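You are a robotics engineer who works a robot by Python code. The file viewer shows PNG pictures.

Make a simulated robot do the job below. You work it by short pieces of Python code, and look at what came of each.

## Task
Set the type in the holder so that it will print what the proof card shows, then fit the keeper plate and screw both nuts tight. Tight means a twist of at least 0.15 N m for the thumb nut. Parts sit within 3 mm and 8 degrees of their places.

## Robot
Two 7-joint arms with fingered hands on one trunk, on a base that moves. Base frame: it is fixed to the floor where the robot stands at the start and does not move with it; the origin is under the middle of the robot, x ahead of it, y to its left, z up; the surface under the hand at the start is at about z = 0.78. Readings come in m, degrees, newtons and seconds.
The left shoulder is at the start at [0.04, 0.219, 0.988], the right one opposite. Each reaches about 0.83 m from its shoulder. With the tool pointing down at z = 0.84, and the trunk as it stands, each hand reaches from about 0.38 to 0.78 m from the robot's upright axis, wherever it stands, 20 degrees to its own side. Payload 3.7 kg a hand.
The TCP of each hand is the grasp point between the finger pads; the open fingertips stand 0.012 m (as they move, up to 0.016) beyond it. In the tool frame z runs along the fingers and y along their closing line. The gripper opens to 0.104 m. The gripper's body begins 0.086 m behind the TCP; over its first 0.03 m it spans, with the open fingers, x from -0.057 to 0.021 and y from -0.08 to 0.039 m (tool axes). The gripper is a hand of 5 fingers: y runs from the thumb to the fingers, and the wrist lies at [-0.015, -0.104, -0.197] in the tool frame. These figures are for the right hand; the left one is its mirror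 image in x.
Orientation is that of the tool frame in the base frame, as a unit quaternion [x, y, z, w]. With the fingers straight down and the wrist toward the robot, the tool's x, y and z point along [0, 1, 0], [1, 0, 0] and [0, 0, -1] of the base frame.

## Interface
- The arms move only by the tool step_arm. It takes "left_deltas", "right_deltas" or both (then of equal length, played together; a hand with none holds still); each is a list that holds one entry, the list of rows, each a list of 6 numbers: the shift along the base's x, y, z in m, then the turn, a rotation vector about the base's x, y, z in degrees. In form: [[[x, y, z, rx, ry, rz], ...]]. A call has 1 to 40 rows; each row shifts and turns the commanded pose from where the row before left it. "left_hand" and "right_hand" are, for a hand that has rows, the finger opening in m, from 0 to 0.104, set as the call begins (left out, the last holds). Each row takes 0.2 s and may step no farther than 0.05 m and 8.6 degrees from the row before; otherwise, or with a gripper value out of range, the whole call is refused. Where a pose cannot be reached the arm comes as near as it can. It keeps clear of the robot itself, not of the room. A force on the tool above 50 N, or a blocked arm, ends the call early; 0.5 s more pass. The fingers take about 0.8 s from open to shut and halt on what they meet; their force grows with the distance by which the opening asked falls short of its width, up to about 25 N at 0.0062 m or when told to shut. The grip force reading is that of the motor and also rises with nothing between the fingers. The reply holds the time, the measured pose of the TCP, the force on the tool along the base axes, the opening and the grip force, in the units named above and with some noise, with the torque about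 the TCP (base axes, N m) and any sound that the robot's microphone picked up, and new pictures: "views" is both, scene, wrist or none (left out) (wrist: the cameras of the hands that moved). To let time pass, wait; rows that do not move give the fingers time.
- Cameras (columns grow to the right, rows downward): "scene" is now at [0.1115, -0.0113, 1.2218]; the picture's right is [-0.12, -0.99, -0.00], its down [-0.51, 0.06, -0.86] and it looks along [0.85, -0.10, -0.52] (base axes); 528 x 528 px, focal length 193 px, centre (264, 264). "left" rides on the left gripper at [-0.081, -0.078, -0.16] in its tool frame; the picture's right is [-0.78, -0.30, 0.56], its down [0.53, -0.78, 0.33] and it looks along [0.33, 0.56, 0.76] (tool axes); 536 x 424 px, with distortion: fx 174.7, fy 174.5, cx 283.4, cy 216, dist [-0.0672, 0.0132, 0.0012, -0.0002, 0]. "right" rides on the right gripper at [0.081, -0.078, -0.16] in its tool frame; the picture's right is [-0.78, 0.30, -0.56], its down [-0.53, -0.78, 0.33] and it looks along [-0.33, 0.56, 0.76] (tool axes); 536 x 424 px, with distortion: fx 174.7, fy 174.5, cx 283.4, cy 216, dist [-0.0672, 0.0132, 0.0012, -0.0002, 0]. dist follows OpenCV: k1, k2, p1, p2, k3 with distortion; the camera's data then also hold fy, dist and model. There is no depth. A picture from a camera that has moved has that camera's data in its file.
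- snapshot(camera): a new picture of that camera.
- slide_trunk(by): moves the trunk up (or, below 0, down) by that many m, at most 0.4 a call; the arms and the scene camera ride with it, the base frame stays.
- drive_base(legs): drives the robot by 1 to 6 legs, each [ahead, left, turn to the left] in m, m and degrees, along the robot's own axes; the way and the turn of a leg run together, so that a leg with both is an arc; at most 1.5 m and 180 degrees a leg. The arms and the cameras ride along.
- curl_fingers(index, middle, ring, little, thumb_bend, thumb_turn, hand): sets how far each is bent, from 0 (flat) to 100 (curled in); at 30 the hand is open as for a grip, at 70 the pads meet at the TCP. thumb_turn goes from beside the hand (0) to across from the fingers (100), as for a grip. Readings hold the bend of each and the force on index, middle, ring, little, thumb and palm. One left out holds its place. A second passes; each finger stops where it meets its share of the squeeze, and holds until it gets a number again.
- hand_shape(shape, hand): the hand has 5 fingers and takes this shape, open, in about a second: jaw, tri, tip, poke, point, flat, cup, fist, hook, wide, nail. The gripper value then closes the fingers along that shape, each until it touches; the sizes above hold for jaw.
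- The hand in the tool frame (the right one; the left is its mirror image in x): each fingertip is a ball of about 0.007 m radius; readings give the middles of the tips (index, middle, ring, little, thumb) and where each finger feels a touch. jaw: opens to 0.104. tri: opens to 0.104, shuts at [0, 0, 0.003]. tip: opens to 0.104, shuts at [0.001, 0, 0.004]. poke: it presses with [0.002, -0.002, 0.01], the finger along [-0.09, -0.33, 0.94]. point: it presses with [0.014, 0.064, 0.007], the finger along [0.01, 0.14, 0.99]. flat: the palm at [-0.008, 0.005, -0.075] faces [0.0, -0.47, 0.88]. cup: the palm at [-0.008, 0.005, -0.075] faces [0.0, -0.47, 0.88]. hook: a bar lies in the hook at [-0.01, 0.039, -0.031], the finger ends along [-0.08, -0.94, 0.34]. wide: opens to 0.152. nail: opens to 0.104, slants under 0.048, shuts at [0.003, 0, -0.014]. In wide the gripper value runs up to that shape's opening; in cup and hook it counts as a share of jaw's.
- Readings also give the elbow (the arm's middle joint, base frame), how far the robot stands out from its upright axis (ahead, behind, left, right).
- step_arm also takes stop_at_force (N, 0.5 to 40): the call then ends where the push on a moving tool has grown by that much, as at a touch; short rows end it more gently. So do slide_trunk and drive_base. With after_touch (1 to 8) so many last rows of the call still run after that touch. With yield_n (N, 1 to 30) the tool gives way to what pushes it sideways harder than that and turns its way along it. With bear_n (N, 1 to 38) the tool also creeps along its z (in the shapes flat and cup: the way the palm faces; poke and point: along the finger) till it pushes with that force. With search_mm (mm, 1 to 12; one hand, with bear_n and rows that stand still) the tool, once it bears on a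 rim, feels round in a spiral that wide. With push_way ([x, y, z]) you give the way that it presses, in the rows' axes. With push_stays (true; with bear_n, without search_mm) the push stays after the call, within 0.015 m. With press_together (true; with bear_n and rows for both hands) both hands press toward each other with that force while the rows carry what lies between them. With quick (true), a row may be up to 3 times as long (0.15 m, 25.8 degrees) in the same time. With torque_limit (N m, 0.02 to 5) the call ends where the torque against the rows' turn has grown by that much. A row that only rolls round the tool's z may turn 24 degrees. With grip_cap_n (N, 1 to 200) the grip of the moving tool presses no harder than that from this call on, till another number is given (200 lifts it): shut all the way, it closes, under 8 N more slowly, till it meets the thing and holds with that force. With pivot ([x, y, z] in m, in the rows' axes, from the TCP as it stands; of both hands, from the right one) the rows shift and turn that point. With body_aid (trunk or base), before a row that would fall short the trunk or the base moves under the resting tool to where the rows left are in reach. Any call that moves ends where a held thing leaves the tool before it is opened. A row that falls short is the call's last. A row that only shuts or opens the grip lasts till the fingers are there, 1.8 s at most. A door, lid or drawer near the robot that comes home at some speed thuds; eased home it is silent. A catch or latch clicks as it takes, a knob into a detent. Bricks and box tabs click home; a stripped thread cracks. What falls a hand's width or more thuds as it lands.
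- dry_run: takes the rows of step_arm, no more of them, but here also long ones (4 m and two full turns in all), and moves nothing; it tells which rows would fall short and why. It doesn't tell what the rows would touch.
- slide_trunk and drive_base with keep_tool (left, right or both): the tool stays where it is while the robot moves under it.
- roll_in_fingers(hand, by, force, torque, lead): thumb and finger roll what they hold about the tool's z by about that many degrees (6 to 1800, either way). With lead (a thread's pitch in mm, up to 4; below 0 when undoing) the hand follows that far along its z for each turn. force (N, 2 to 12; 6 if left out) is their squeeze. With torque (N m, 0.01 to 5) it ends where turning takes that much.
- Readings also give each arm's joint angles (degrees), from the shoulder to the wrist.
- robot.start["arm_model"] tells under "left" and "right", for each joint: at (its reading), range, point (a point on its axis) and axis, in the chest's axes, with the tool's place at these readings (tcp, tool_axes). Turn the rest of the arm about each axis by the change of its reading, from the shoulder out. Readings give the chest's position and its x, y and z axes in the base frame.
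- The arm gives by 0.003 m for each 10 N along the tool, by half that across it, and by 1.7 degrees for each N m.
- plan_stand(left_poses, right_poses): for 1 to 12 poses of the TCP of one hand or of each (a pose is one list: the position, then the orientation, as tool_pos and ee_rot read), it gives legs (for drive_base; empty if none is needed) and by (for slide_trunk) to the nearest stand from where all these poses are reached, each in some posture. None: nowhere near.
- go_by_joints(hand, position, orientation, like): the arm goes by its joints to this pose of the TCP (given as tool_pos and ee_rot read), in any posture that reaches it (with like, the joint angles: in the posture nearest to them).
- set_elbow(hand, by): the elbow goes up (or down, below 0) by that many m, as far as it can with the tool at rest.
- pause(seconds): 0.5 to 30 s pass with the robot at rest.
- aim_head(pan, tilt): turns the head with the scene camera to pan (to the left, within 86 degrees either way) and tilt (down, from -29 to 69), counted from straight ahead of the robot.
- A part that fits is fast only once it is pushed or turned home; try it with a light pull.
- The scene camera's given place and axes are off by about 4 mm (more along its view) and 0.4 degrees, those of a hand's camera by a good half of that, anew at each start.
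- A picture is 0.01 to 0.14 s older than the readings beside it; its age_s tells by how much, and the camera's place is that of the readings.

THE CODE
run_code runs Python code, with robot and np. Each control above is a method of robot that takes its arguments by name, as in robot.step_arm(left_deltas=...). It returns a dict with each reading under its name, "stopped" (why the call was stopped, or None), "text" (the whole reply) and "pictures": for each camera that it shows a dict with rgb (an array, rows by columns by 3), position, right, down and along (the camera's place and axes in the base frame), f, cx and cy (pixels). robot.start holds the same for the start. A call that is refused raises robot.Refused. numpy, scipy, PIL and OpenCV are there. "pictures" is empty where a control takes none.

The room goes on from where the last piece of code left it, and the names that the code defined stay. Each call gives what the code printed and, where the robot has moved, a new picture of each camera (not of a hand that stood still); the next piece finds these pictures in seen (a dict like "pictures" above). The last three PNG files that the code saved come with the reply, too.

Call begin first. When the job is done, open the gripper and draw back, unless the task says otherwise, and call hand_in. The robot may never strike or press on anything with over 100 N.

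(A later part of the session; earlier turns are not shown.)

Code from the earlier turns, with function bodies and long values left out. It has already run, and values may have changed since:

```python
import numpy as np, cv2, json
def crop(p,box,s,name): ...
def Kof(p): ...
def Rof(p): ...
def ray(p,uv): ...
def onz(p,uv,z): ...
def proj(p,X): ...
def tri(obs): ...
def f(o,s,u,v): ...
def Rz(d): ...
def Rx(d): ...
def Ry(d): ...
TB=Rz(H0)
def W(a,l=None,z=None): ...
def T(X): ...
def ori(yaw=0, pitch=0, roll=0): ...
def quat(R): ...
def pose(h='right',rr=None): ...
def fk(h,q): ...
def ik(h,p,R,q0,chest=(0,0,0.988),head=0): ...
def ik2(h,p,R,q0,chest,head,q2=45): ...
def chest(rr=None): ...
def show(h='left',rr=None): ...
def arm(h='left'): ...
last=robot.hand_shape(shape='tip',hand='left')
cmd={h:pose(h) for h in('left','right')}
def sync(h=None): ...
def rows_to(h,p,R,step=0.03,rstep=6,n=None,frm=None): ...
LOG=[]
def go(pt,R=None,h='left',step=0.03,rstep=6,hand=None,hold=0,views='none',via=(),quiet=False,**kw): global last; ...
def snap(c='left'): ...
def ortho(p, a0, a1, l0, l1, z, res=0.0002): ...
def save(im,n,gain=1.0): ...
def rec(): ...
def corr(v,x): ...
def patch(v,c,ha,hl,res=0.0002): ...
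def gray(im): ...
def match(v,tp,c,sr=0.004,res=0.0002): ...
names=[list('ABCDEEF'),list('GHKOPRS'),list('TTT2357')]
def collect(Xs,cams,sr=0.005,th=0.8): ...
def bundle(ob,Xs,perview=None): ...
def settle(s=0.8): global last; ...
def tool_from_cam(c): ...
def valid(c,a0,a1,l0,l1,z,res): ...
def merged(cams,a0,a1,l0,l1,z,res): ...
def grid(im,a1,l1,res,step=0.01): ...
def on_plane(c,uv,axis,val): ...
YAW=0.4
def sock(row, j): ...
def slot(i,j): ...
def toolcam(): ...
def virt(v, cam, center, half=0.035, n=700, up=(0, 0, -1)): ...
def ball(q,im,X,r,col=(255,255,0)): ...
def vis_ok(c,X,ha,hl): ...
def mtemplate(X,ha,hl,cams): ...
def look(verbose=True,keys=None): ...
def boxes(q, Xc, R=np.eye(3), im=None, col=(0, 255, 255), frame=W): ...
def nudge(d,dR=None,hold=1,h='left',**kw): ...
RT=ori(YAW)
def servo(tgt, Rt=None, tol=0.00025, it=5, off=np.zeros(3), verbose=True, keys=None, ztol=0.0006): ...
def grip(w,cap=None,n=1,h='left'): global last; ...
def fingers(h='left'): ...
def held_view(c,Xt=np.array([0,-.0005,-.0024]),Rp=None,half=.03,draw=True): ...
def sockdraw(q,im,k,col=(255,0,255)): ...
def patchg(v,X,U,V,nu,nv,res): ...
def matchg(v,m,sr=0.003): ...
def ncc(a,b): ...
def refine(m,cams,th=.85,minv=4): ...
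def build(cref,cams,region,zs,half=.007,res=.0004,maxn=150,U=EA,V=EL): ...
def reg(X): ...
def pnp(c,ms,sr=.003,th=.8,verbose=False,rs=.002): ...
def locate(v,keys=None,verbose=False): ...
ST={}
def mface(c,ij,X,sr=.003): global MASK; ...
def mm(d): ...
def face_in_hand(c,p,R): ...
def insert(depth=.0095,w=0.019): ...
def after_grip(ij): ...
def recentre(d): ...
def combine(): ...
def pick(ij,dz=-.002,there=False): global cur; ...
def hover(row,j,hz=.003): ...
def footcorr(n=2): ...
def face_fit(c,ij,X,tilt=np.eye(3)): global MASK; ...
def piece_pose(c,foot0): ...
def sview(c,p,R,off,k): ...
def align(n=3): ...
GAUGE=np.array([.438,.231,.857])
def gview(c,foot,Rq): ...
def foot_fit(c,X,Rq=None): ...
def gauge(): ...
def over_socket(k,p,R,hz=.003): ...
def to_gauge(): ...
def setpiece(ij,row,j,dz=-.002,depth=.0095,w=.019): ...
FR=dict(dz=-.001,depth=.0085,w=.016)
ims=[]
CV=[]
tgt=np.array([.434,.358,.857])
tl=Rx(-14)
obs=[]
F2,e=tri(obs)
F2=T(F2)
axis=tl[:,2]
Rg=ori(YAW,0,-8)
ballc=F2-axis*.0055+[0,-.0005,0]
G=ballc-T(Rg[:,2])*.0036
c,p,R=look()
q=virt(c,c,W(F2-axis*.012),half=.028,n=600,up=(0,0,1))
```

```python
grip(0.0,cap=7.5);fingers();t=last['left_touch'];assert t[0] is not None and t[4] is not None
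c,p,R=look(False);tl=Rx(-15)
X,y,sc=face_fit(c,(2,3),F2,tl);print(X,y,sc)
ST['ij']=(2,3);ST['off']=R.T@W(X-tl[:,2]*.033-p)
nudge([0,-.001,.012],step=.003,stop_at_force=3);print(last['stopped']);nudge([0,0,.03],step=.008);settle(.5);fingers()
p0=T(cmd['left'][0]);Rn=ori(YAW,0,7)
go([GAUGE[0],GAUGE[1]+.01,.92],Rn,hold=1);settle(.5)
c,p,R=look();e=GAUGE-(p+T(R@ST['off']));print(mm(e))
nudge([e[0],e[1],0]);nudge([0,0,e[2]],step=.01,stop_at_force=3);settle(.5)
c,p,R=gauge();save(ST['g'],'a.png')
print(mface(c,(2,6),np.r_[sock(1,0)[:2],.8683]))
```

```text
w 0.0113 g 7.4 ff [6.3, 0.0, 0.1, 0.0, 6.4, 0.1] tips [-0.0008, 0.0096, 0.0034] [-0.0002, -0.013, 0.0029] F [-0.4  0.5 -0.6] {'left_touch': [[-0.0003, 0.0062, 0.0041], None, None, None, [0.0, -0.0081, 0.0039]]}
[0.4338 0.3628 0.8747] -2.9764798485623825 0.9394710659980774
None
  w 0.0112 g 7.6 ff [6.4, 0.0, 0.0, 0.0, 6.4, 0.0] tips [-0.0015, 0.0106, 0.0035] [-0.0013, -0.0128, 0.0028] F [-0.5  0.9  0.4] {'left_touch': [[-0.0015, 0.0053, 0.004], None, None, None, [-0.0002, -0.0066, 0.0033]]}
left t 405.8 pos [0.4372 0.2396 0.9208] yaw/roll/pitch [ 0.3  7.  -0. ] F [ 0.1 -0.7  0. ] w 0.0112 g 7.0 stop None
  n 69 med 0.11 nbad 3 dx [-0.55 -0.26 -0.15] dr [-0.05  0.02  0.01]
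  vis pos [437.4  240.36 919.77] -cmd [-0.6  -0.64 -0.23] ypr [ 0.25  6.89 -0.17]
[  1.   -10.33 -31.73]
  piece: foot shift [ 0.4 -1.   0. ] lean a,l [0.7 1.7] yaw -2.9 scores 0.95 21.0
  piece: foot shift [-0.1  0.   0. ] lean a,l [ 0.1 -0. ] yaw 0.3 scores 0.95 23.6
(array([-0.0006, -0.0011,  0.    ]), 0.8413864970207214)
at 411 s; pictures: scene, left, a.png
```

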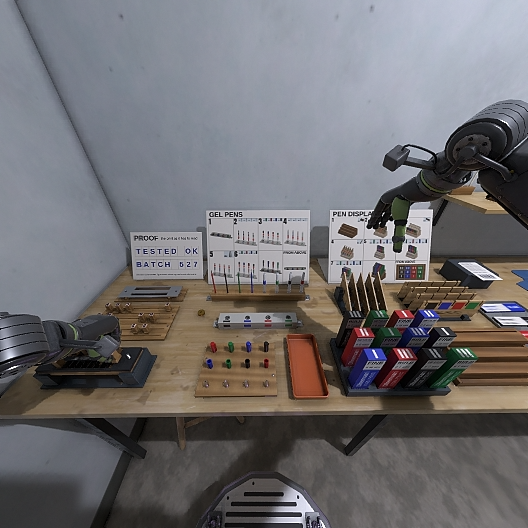

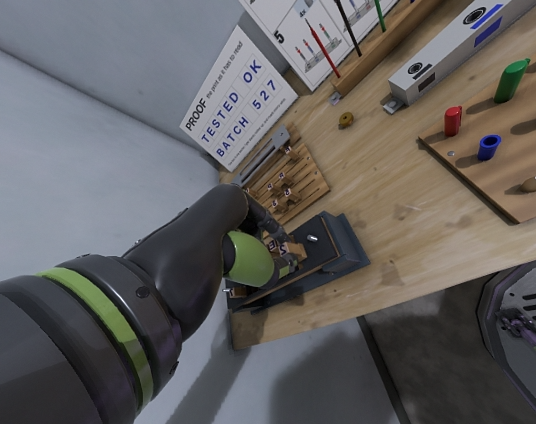

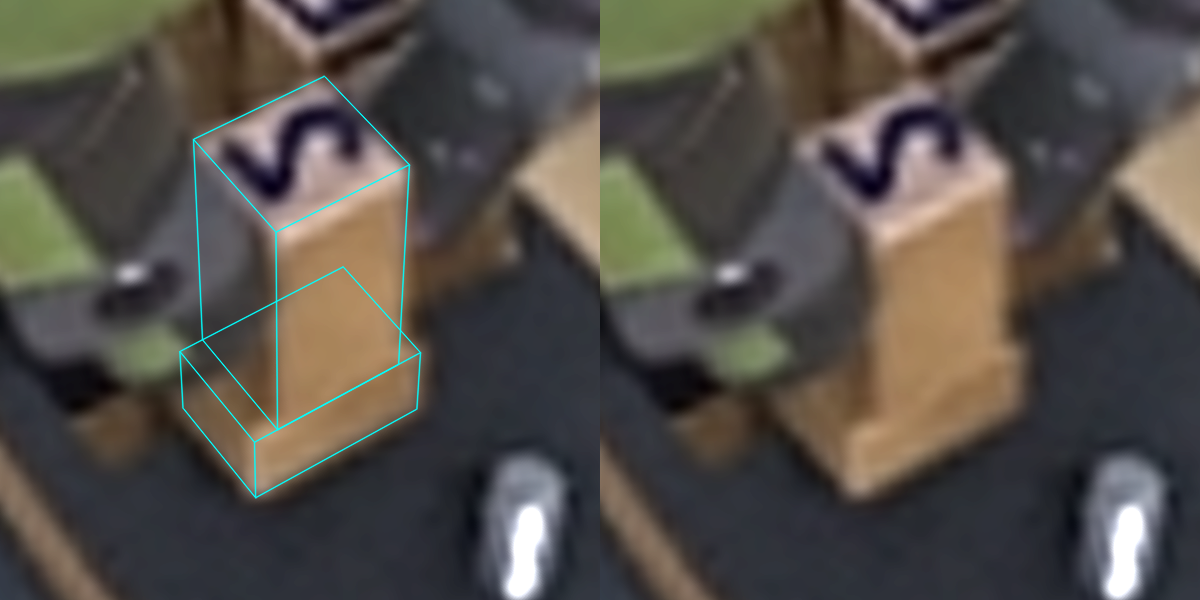

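```python
ZS=.8679
def release(w=.019):
    k=ST['k'];S0=np.r_[k[:2],ZS]
    grip(w,n=4);settle(.5)
    c,p,R=look(False);d,sc=mface(c,ST['ij'],S0)
    ti=p+T(R@np.array(last['left_fingertips'][0]));tt=p+T(R@np.array(last['left_fingertips'][4]))
    assert d is not None and sc>.8,'face lost'
    gi=ti[0]-.007-(k[0]+d[0]+.0062);gt=(k[0]+d[0]-.0062)-(tt[0]+.007);gb=sock(0,4)[0]-.0062-(ti[0]+.007)
    print('  open',last['left_gripper_width'],'face',mm(d),'gaps index/thumb/back',mm([gi,gt,gb]),last['left_finger forces'])
    sh=0
    if gi<.002: sh=min(.002-gi,(gt-gi)/2)
    elif gt<.002: sh=-min(.002-gt,(gi-gt)/2)
    elif gb<.0005 and gb>-.01: sh=-min(.0005-gb,gi-.002)
    if abs(sh)>.0004: nudge([sh,0,0]);print('  shift',mm(sh))
    nudge([0,0,.007],step=.0015);settle(.5)
    c,p,R=look(False);d,sc=mface(c,ST['ij'],S0);print('  lifted 7: face',mm(d),round(sc,2))
    assert d is not None and sc>.8 and np.abs(d).max()<.0016,'dragged'
    nudge([0,0,.019],step=.005,hold=0);nudge([.035,0,.008]);settle(.5)
    c,p,R=look(False);d,sc=mface(c,ST['ij'],S0)
    print('  seated',mm(d),round(sc,2))
    save(grid(ortho(c,.41,.49,.19,.43,ZS,.0002)*1.5,.49,.43,.0002),'c.png')
    assert d is not None and sc>.8 and np.abs(d).max()<.002
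def insert(depth=.0098,w=0.019):
    k=ST['k']
    nudge([0,0,-ST['e'][2]-depth],step=.002,stop_at_force=2.5,hold=0);st=last['stopped'];settle(.6)
    c,p,R=look(False);e=p+T(R@ST['off'])-k;d,sc=face_in_hand(c,p,R);F=T(last.get('left_mean force',last['left_contact_force']))
    print('  inserted',mm(e),'face',mm(d),'F',F.round(1),'stop',bool(st))
    save(sview(c,p,R,ST['off'],k),'b.png')
    assert e[2]<-depth+.0025 and d is not None and np.abs(d).max()<.0025,'not in'
    fe=(e+d)[:2]
    if np.abs(fe).max()>.0008:
        nudge([-fe[0],-fe[1],0],stop_at_force=3);print('  upright by',mm(-fe))
    release(w)
c,p,R=look(False);over_socket(sock(1,1),p,R);insert();combine()
```

```text
foot - socket [0.27 0.06 3.22]
  inserted [  0.61  -0.11 -10.02] face [ 0.34 -0.38  0.  ] F [0.3 0.  1.7] stop False
  upright by [-0.94  0.49]
  open 0.0193 face [-0.79 -0.39  0.  ] gaps index/thumb/back [-0.24  4.89  5.05] [3.6, 0.0, 0.0, 0.0, 0.0, 0.0]
  shift 2.24
  lifted 7: face [ 0.39 -0.42  0.  ] 0.93
  seated [ 0.51 -0.43  0.  ] 0.97
at 429 s; pictures: scene, left, d.png
```

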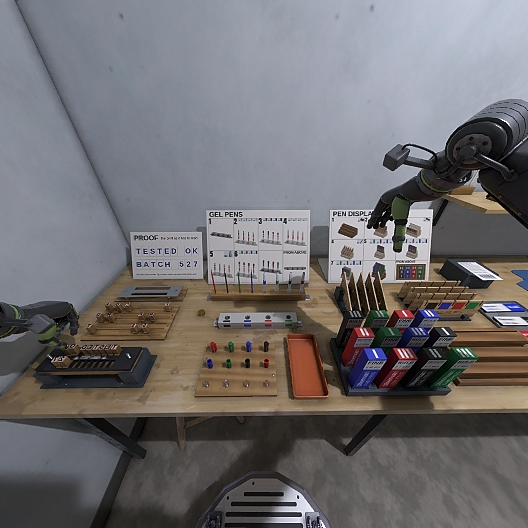

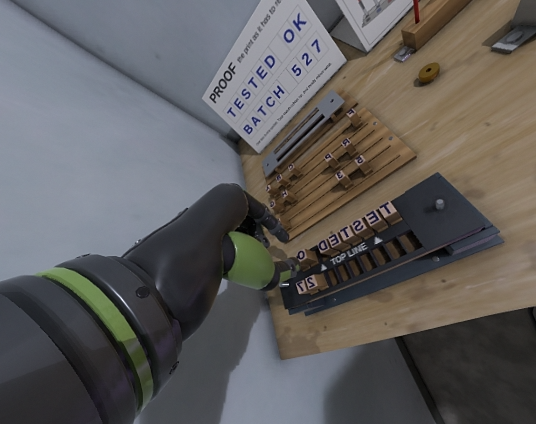

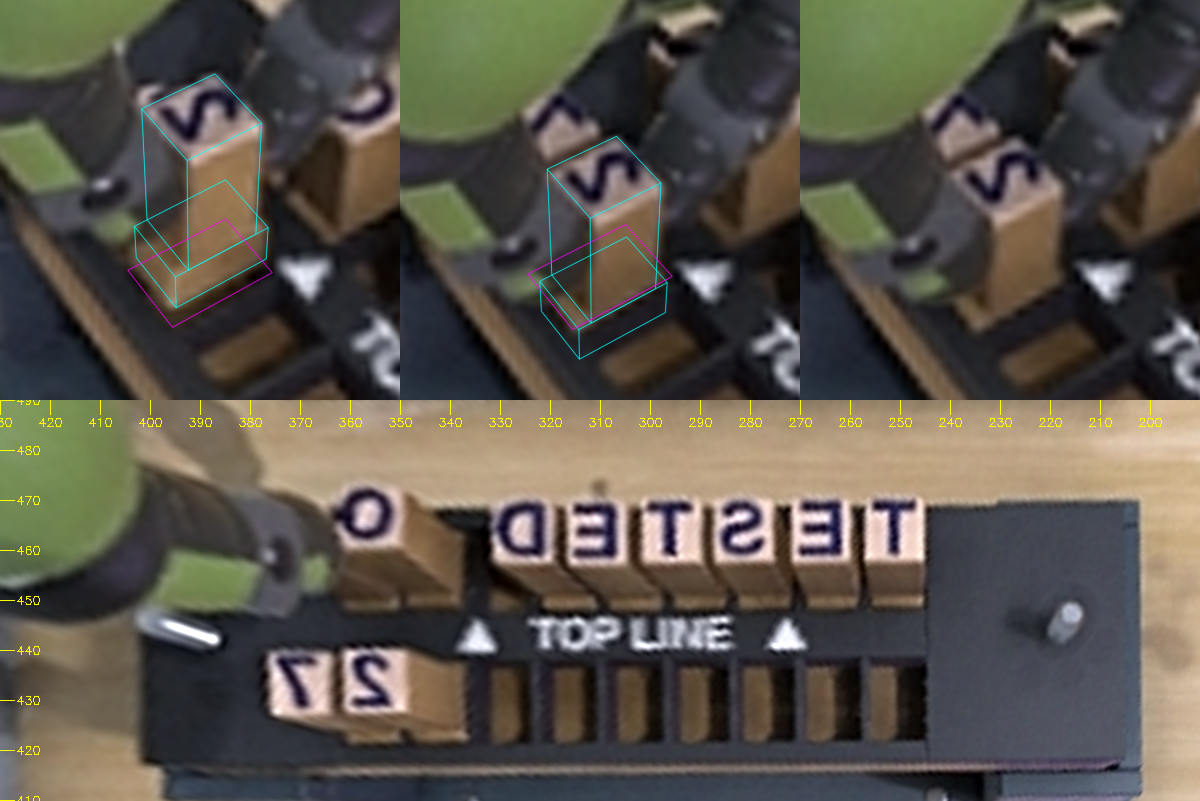

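```python
PLACED={(0,0):(1,2),(0,1):(1,3),(0,3):(0,3),(0,4):(0,4),(0,5):(2,2),(0,6):(1,6),(0,7):(0,5),(0,8):(2,1),(1,0):(2,6),(1,1):(2,3)}
def survey(pts=([.52,.41,.915],[.55,.36,.915],[.47,.42,.925]),name='a.png',tgt=None):
    CV=[]
    p0=T(cmd['left'][0])
    if p0[2]<.91: go([p0[0],p0[1],.915],quiet=True)
    for pt in pts:
        go(pt,RT,quiet=True);settle(.5);CV.append(look(False)[0])
    out={}
    for sk,ij in PLACED.items():
        S0=np.r_[sock(*sk)[:2],ZS];obs=[];ys=[]
        for c in CV:
            if not vis_ok(c,S0,.007,.007): continue
            X,y,sc=face_fit(c,ij,S0+([.002,0,0] if sk==(0,1) else 0))
            if sc>.85: obs.append((c,proj(c,W(X))[0]));ys.append(y)
        if len(obs)>=2:
            X,e=tri(obs);out[sk]=T(X);print(sk,names[ij[0]][ij[1]],mm(T(X)-S0),'yaw',np.round(np.mean(ys),1),'n',len(obs),'e',np.round(max(e),2))
        else: print(sk,names[ij[0]][ij[1]],'views',len(obs))
    ims=[grid(ortho(CV[0],.415,.485,.19,.43,ZS,.0002)*1.5,.485,.43,.0002)]
    if tgt is not None:
        ims.append(np.hstack([np.clip(virt(c,c,W(tgt),half=.026,n=400,up=TB[:,0]*.3+[0,0,1])['rgb']*1.5,0,255) for c in CV]))
    save(np.vstack([i[:,:1200] for i in ims]),name)
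    return CV,out
CV,out=survey(tgt=[.462,.358,.857])
```

```text
(0, 0) K [ 0.04 -0.5  -0.3 ] yaw 0.0 n 3 e 0.09
(0, 1) O [ 3.21 -0.25  0.51] yaw -0.8 n 3 e 0.08
(0, 3) D [ 0.33 -0.65 -0.28] yaw -0.5 n 3 e 0.04
(0, 4) E [-0.14 -0.43 -0.29] yaw -0.2 n 3 e 0.07
(0, 5) T [ 0.32 -0.48 -0.39] yaw -0.7 n 3 e 0.12
(0, 6) S [ 0.32  0.33 -0.26] yaw -0.0 n 3 e 0.07
(0, 7) E [ 0.16 -0.43 -0.44] yaw -0.1 n 3 e 0.08
(0, 8) T [ 0.38 -0.42 -0.41] yaw -0.2 n 3 e 0.08
(1, 0) 7 [ 0.02 -0.34 -0.14] yaw 0.6 n 3 e 0.09
(1, 1) 2 [ 0.54 -0.35 -0.29] yaw 0.0 n 3 e 0.09
at 434 s; pictures: scene, left, a.png
```

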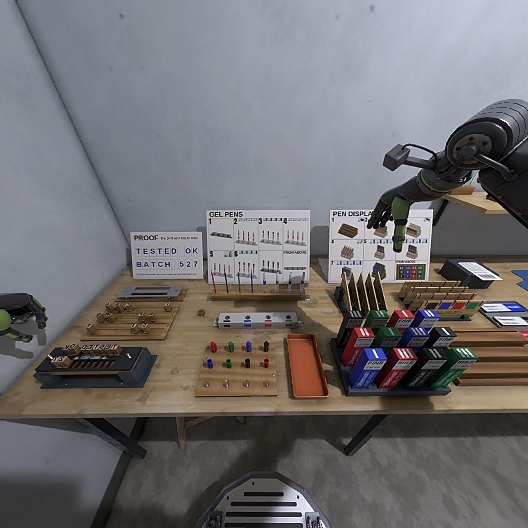

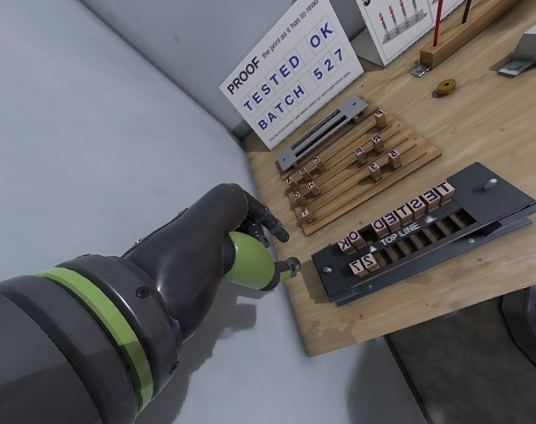

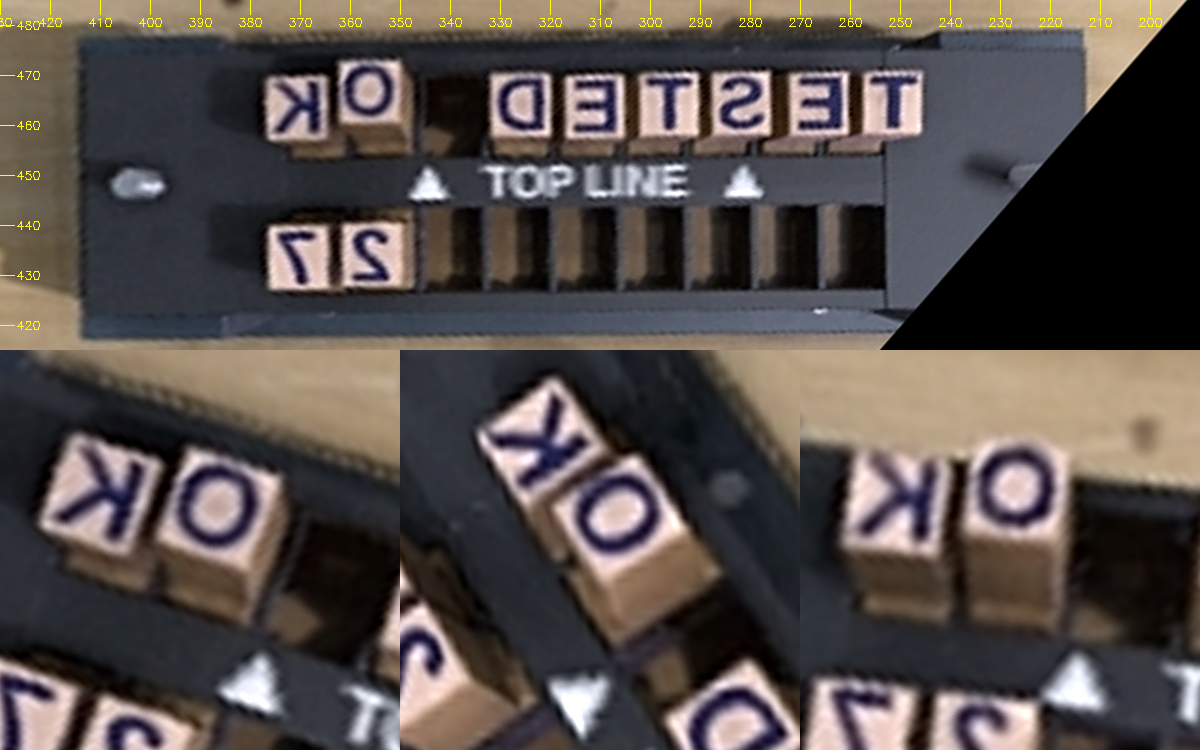

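```python
k=sock(0,1)
go([.47,.356,.905],RT,hand=.062,hold=4,quiet=True);settle(.5);fingers()
ti=np.array(last['left_fingertips'][0])
B=np.array([k[0]+.0032+.0062+.007+.003,k[1]-.0003,.8645])
c,p,R=servo(B+[0,0,.018],off=ti,tol=.0005,it=2)
print('thumb',mm(p+T(R@np.array(last['left_fingertips'][4]))))
nudge([0,0,-.018],step=.004,stop_at_force=2);print(last['stopped']);settle(.5)
c,p,R=look(False);tip=p+T(R@ti);print('tip',mm(tip),mface(c,(1,3),np.r_[k[:2]+[.002,0],ZS]))
nudge([k[0]+.0062+.007+.0004-tip[0],0,0],step=.001,stop_at_force=3);print(last['stopped']);settle(.5);fingers()
c,p,R=look(False);tip=p+T(R@ti);print('tip',mm(tip),mface(c,(1,3),np.r_[k[:2]+[.001,0],ZS]))
save(sview(c,p,R,R.T@W(k+[0,0,-.0104]-p),k),'a.png')
```

```text
w 0.0631 g 0.0 ff [0.1, 0.0, 0.0, 0.0, 0.0, 0.0] tips [-0.0004, 0.0371, 0.0037] [0.0006, -0.0401, 0.0025] F [ 0.3 -0.8 -0.3] {}
  servo 0 err [-24.47  -0.44 -18.66] rot [-0.2  -0.04 -0.06]
Traceback (most recent call last):
  File "code57", line 6, in <module>
    c,p,R=servo(B+[0,0,.018],off=ti,tol=.0005,it=2)
          ~~~~~^^^^^^^^^^^^^^^^^^^^^^^^^^^^^^^^^^^^
  File "code24", line 16, in servo
    assert np.abs(e2).max()<0.012
           ^^^^^^^^^^^^^^^^^^^^^^
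AssertionError
at 436 s; pictures: scene, left
```

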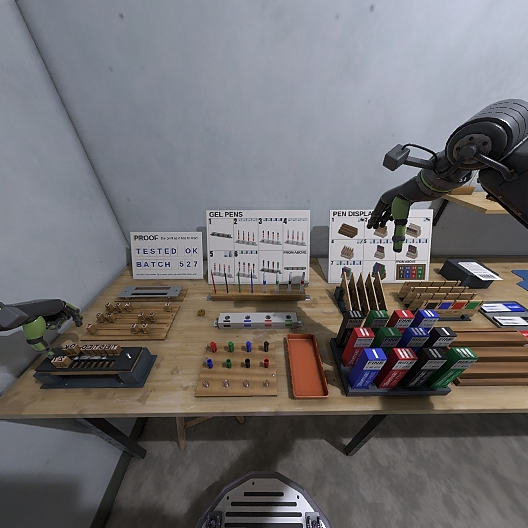

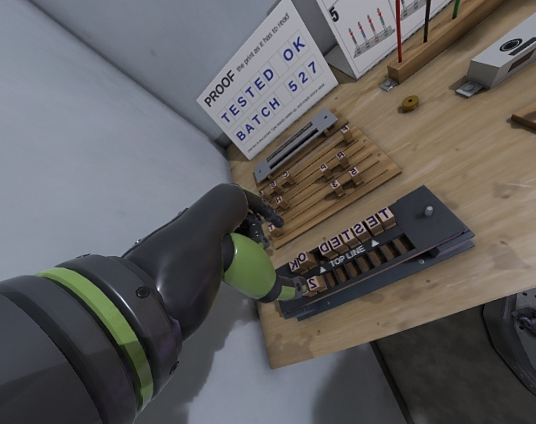

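```python
nudge([-.0245,0,0]);nudge([0,0,-.018],step=.01);settle(.5)
c,p,R=servo(B+[0,0,.018],off=ti,tol=.0005,it=2)
print('thumb',mm(p+T(R@np.array(last['left_fingertips'][4]))))
nudge([0,0,-.018],step=.004,stop_at_force=2);assert not last['stopped'];settle(.5)
c,p,R=look(False);tip=p+T(R@ti);print('tip',mm(tip),mface(c,(1,3),np.r_[k[:2]+[.002,0],ZS]))
nudge([k[0]+.0062+.007+.0004-tip[0],0,0],step=.001,stop_at_force=3);print(last['stopped']);settle(.5);fingers()
c,p,R=look(False);tip=p+T(R@ti);print('tip',mm(tip),mface(c,(1,3),np.r_[k[:2],ZS],.004))
save(sview(c,p,R,R.T@W(k+[0,0,-.0104]-p),k),'a.png')
```

```text
servo 0 err [ 0.56  0.5  -0.27] rot [-0.17 -0.05 -0.04]
  servo 1 err [-0.04 -0.13  0.81] rot [-0.18 -0.09 -0.05]
  servo 2 err [-0.01 -0.4   0.07] rot [-0.16 -0.05 -0.05]
thumb [405.89 356.69 883.7 ]
tip [483.57 356.33 864.4 ] (array([0.0016, 0.0001, 0.    ]), 0.9202368855476379)
None
  w 0.0631 g 0.0 ff [0.0, 0.0, 0.0, 0.1, 0.0, 0.0] tips [-0.0004, 0.0371, 0.0037] [0.0006, -0.0401, 0.0025] F [ 0.3  0.1 -0.1] {}
tip [477.   356.1  864.75] (array([ 0.0003, -0.0004,  0.    ]), 0.9404281973838806)
at 445 s; pictures: scene, left, a.png
```

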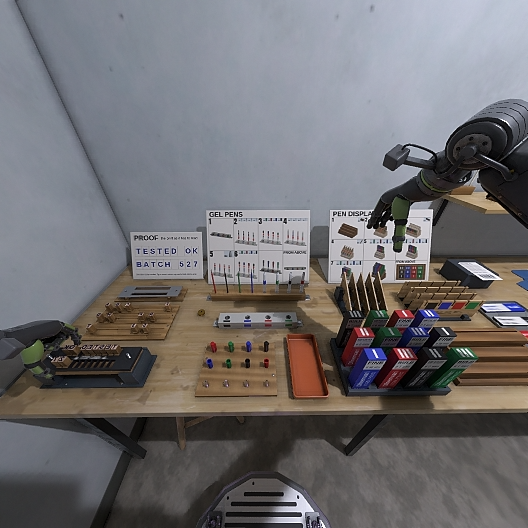

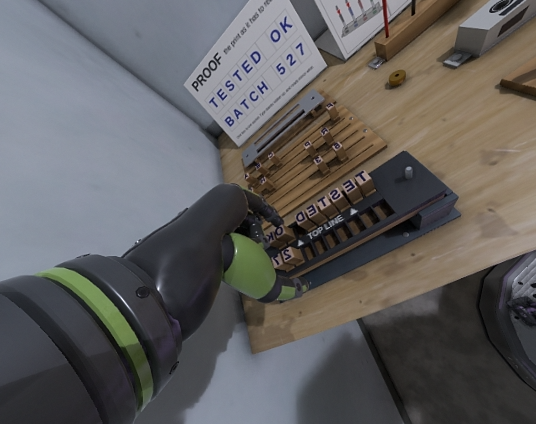

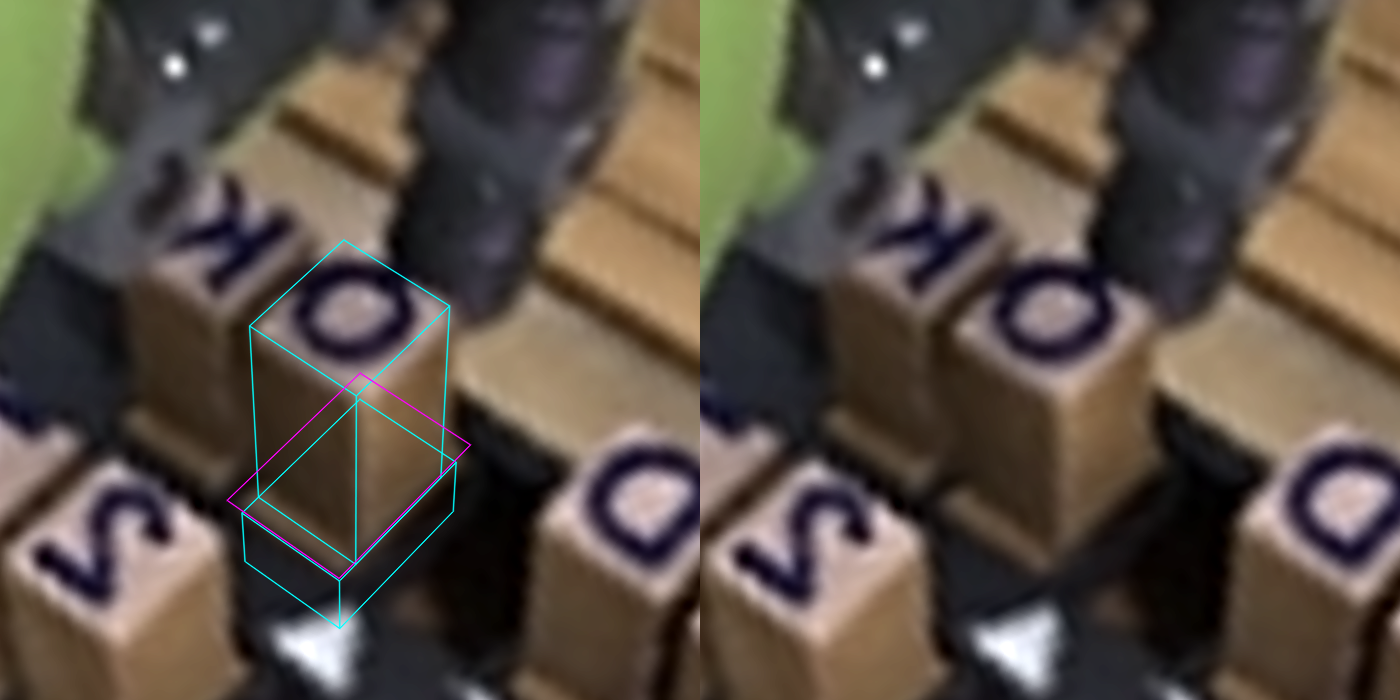

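```python
nudge([.004,0,0]);nudge([0,0,.035],step=.008)
def release(w=.019):
    k=ST['k'];S0=np.r_[k[:2],ZS]
    grip(w,n=4);settle(.5)
    c,p,R=look(False);d,sc=mface(c,ST['ij'],S0,.005)
    ti=p+T(R@np.array(last['left_fingertips'][0]));tt=p+T(R@np.array(last['left_fingertips'][4]))
    print('  open',last['left_gripper_width'],'face',mm(d),round(sc,2),'index/thumb rel',mm(ti-S0),mm(tt-S0),last['left_finger forces'])
    if not(d is not None and sc>.8 and np.abs(d).max()<.0016 and max(last['left_finger forces'])<.5):
        save(sview(c,p,R,R.T@W(k+[0,0,-.0104]-p),k),'c.png');raise Exception('check release')
    nudge([0,0,.006],step=.002,hold=0);nudge([0,0,.018],step=.006,hold=0);nudge([.04,0,.008]);settle(.5)
    c,p,R=look(False);d,sc=mface(c,ST['ij'],S0)
    print('  seated',mm(d),round(sc,2))
    save(grid(ortho(c,.41,.49,.19,.43,ZS,.0002)*1.5,.49,.43,.0002),'c.png')
    assert d is not None and sc>.8 and np.abs(d).max()<.002
FR=dict(dz=-.0012,depth=.0062,w=.020)
setpiece((2,5),1,2,**FR);PLACED[(1,2)]=(2,5)
```

```text
face 5 [-0.04 -0.01  0.  ] 0.94
  pregrasp err [0.24 0.14 0.34] tips [-0.0015, 0.0183, 0.0031] [0.0001, -0.0181, 0.0039] elbow [0.201 0.395 1.002]
  w 0.0124 g 8.0 ff [6.0, 0.0, 0.0, 0.0, 6.1, 0.1] tips [-0.0017, 0.0116, 0.0028] [-0.0005, -0.0104, 0.0031] F [-0.3 -0.2 -0.3] {'left_touch': [[-0.0003, 0.008, 0.0032], None, None, None, [0.0, -0.0056, 0.0037]]}
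  face after grip [2.01 0.52 0.  ] 0.94
  piece: foot shift [ 0.6 -0.1  0. ] lean a,l [4.2 0.6] yaw 0.5 scores 0.94 24.1
  piece: foot shift [0. 0. 0.] lean a,l [0.6 0.1] yaw 0.1 scores 0.94 24.0
  foot - socket [-0.03 -0.02  3.14]
  inserted [ 0.79 -0.02 -6.26] face [-0.27  0.05  0.  ] F [ 0.2 -0.2 -0. ] stop False
  open 0.022 face [0.31 0.16 0.  ] 0.93 index/thumb rel [15.95 -1.13 -0.35] [-19.71   0.14  -2.12] [0.1, 0.1, 0.0, 0.1, 0.0, 0.0]
  seated [0.32 0.07 0.  ] 0.97
at 477 s; pictures: scene, left, d.png
```

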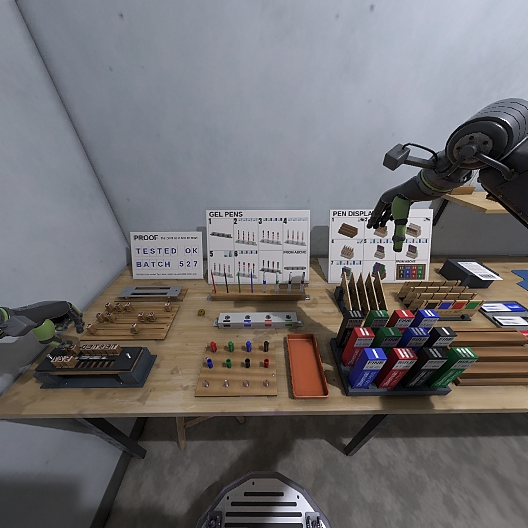

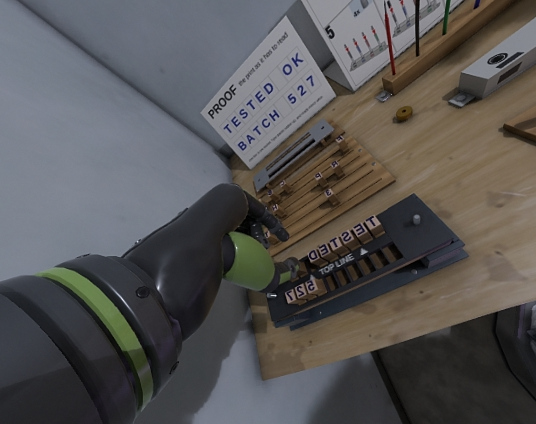

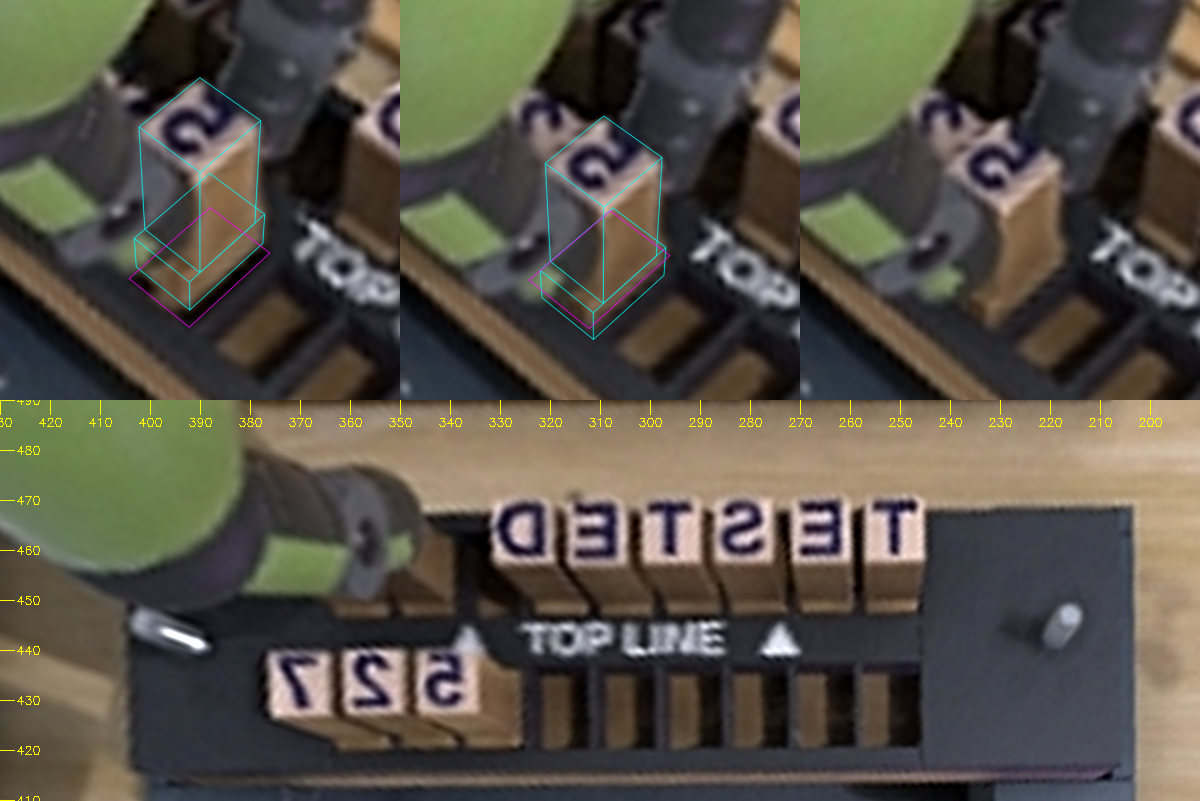

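```python
setpiece((1,1),1,4,**FR);PLACED[(1,4)]=(1,1)
```

```text
face H [ 0.09 -0.02  0.  ] 0.97
  pregrasp err [0.22 0.3  0.39] tips [-0.0002, 0.018, 0.0039] [0.0006, -0.019, 0.003] elbow [0.211 0.393 1.   ]
  w 0.0099 g 7.8 ff [7.0, 0.0, 0.0, 0.0, 6.8, 0.1] tips [-0.0009, 0.01, 0.004] [0.0005, -0.0133, 0.0031] F [0.6 0.6 0.3] {'left_touch': [[-0.0007, 0.0053, 0.0039], None, None, None, [-0.0001, -0.008, 0.0028]]}
  face after grip [-0.76 -0.23  0.  ] 0.95
  piece: foot shift [-0.5  0.2  0. ] lean a,l [ 0.1 -0.5] yaw -1.1 scores 0.96 21.9
  foot - socket [ 0.32 -0.2   3.03]
  inserted [-0.03  0.06 -2.13] face [1.56 0.01 0.  ] F [-0.2 -0.2  1.7] stop True
Traceback (most recent call last):
  File "code60", line 2, in <module>
    setpiece((1,1),1,4,**FR);PLACED[(1,4)]=(1,1)
    ~~~~~~~~^^^^^^^^^^^^^^^^
  File "code48", line 11, in setpiece
    pick(ij,dz);to_gauge();c,p,R=gauge();over_socket(sock(row,j),p,R);insert(depth,w);combine()
                                                                      ~~~~~~^^^^^^^^^
  File "code55", line 30, in insert
    assert e[2]<-depth+.0025 and d is not None and np.abs(d).max()<.0025,'not in'
           ^^^^^^^^^^^^^^^^^^^^^^^^^^^^^^^^^^^^^^^^^^^^^^^^^^^^^^^^^^^^^
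AssertionError: not in
at 501 s; pictures: scene, left, a.png, b.png
```

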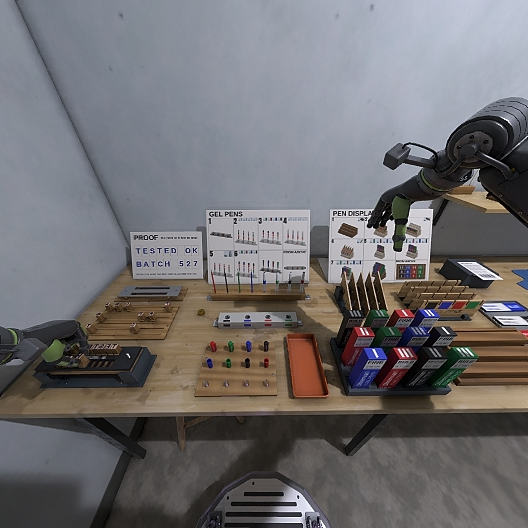

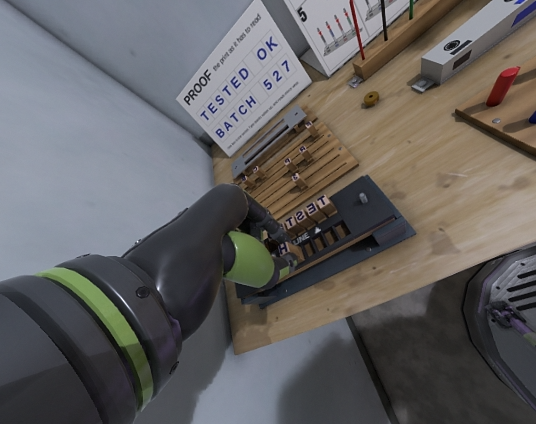

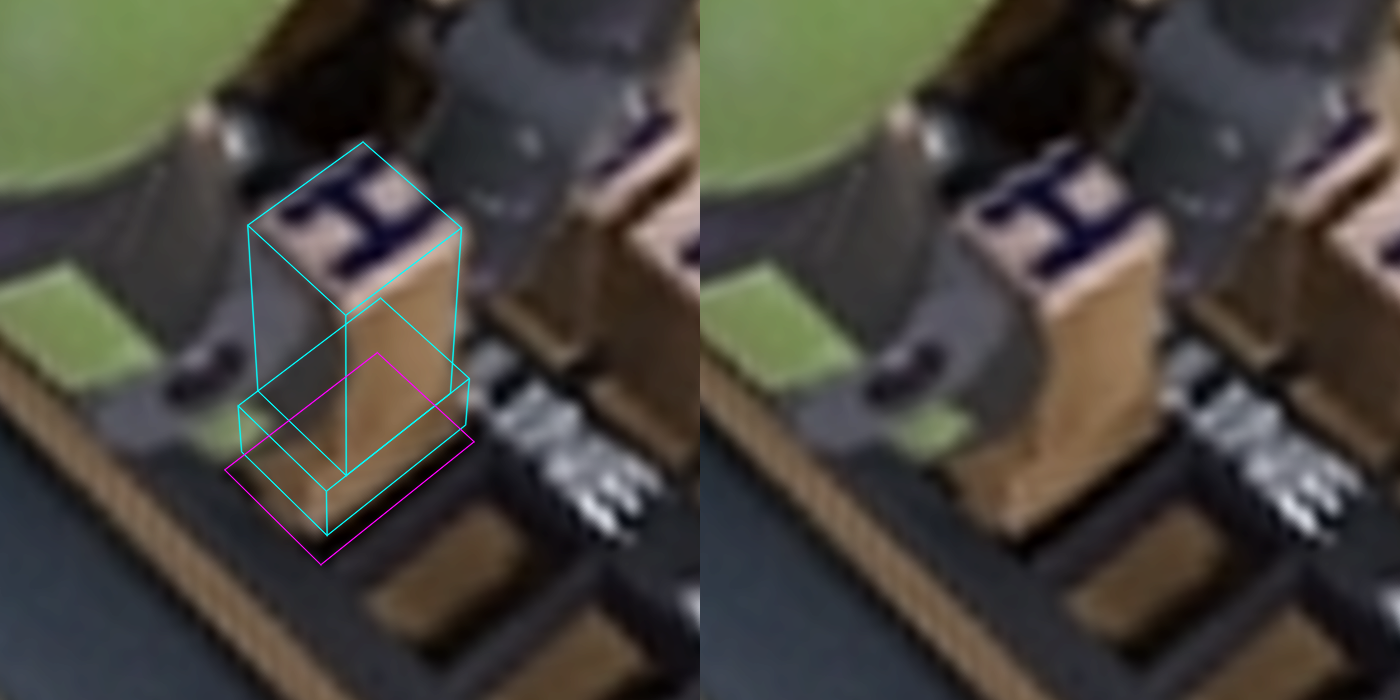

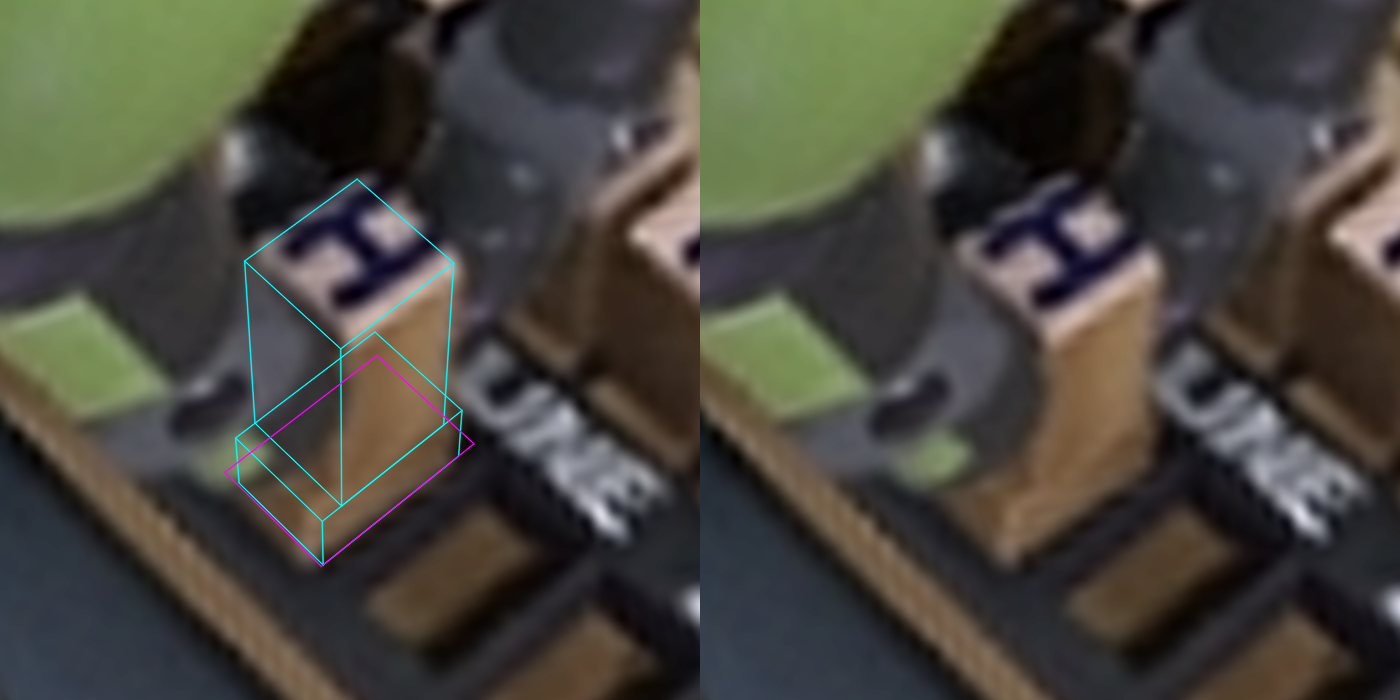

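```python
nudge([0,0,.04],step=.008);to_gauge();c,p,R=gauge();g0=ST['g']
over_socket(sock(1,4),p,R);fingers()
c=ST['c'];p,R=tool_from_cam(c);p=T(p);piece_pose(c,p+T(R@ST['off']))
save(g0,'b.png')
```

```text
piece: foot shift [-0.5  0.4  0. ] lean a,l [ 2.9 -0.9] yaw -1.9 scores 0.95 21.3
  piece: foot shift [0. 0. 0.] lean a,l [0.3 0.2] yaw -0.1 scores 0.95 23.0
  foot - socket [-0.03 -0.14  2.4 ]
  w 0.0101 g 7.6 ff [6.3, 0.0, 0.0, 0.0, 6.3, 0.1] tips [-0.0009, 0.011, 0.0045] [-0.0002, -0.0123, 0.0025] F [-0.2  0.9  0.4] {'left_touch': [[-0.0017, 0.0055, 0.0038], None, None, None, [-0.0003, -0.0069, 0.003]]}
  piece: foot shift [ 0.  -0.2  0. ] lean a,l [0.1 0.6] yaw -0.1 scores 0.96 16.4
at 513 s; pictures: scene, left, a.png, b.png
```

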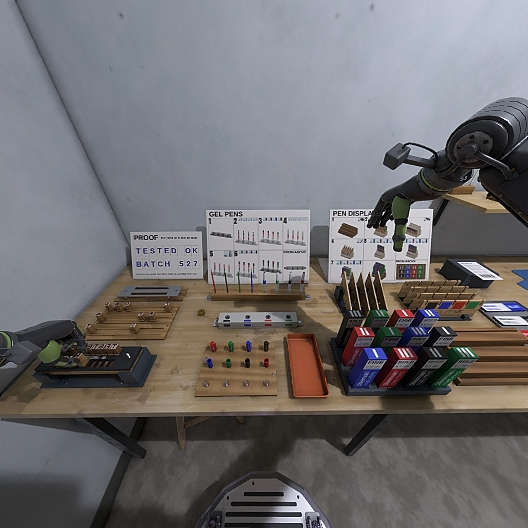

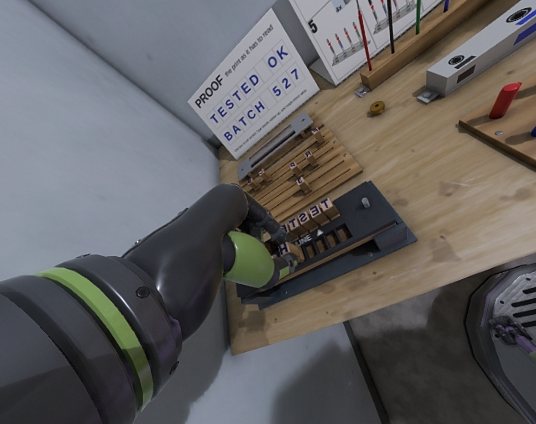

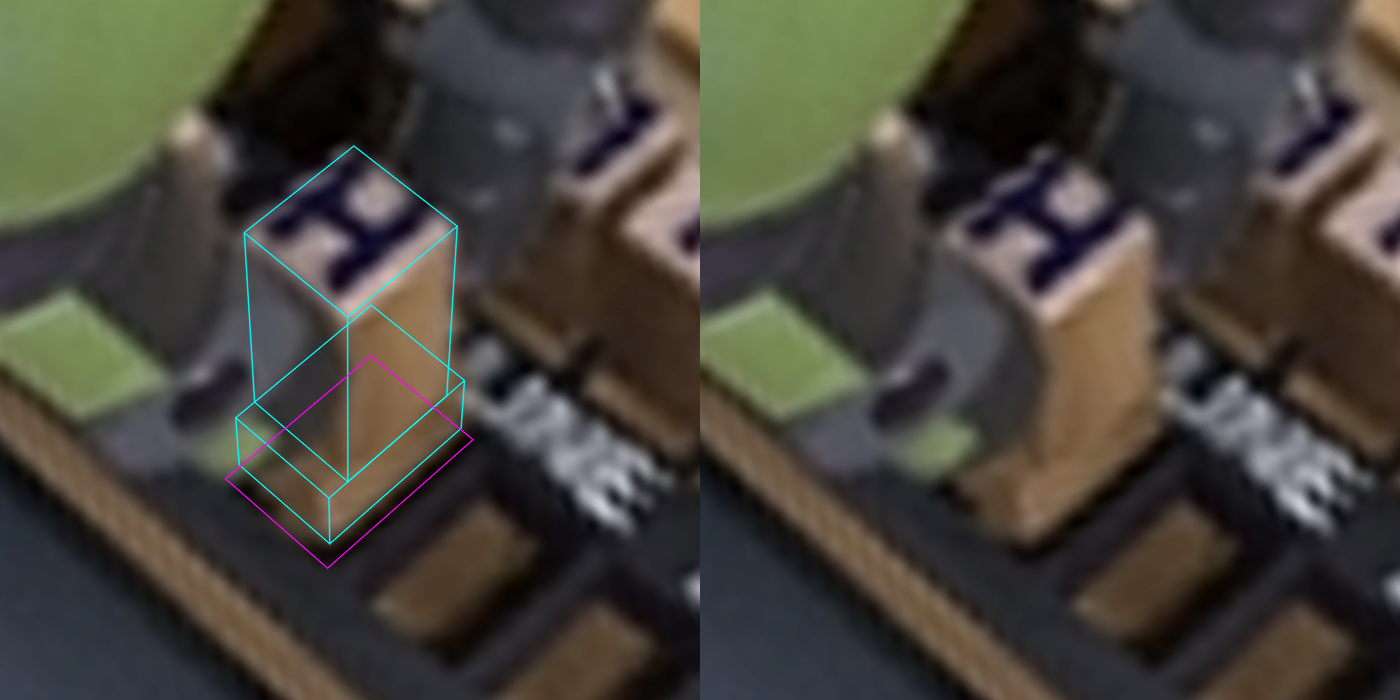

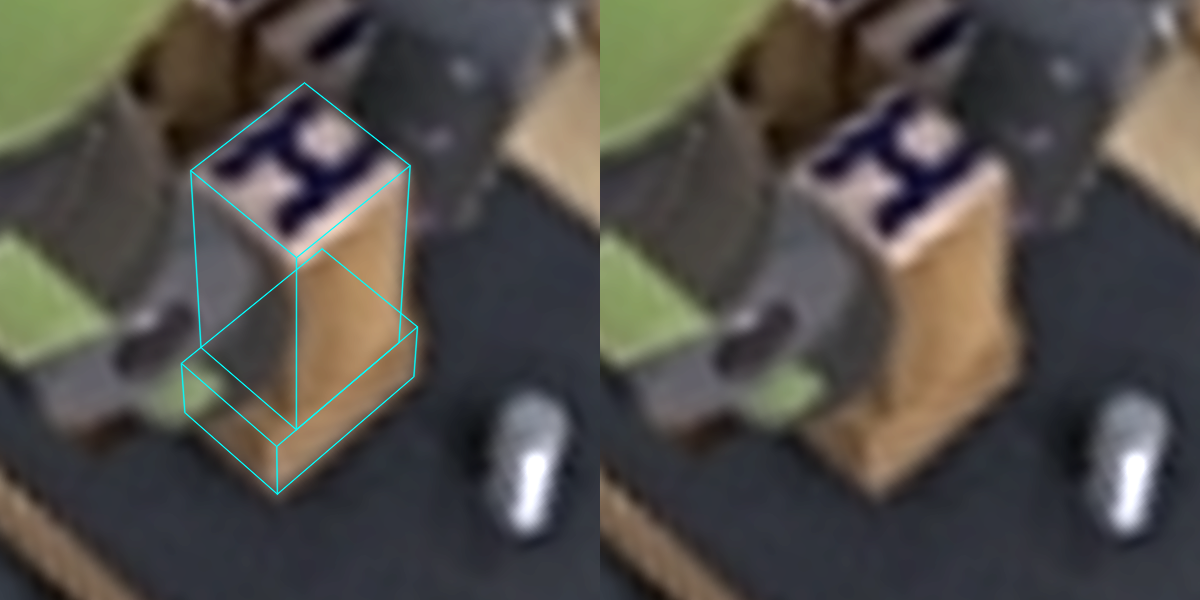

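```python
insert(FR['depth'],FR['w']);combine();PLACED[(1,4)]=(1,1)
def final_check():
    c=ST['c'];p,R=tool_from_cam(c);p=T(p);f0=p+T(R@ST['off'])
    foot,tilt,y,s1,s2=piece_pose(c,f0);d=foot-f0
    if np.abs(d).max()>.0016: raise Exception('look at the foot')
    if np.abs(d).max()>.00045: recentre(d*.8)
def setpiece(ij,row,j,dz=-.002,depth=.0095,w=.019):
    p0=T(cmd['left'][0]);go([p0[0]+.01,p0[1],max(p0[2],.9)],RT,quiet=True)
    pick(ij,dz);to_gauge();c,p,R=gauge();over_socket(sock(row,j),p,R);final_check();insert(depth,w);combine();PLACED[(row,j)]=ij
```

```text
inserted [ 0.55 -0.27 -5.97] face [-0.02 -0.    0.  ] F [-0.  -0.1 -0.1] stop False
  open 0.0194 face [ 0.25 -0.82  0.  ] 0.96 index/thumb rel [17.64 -1.16 -0.13] [-16.95  -1.46  -1.3 ] [0.1, 0.0, 0.0, 0.0, 0.0, 0.0]
  seated [ 0.32 -0.96  0.  ] 0.97
at 520 s; pictures: scene, left, d.png
```

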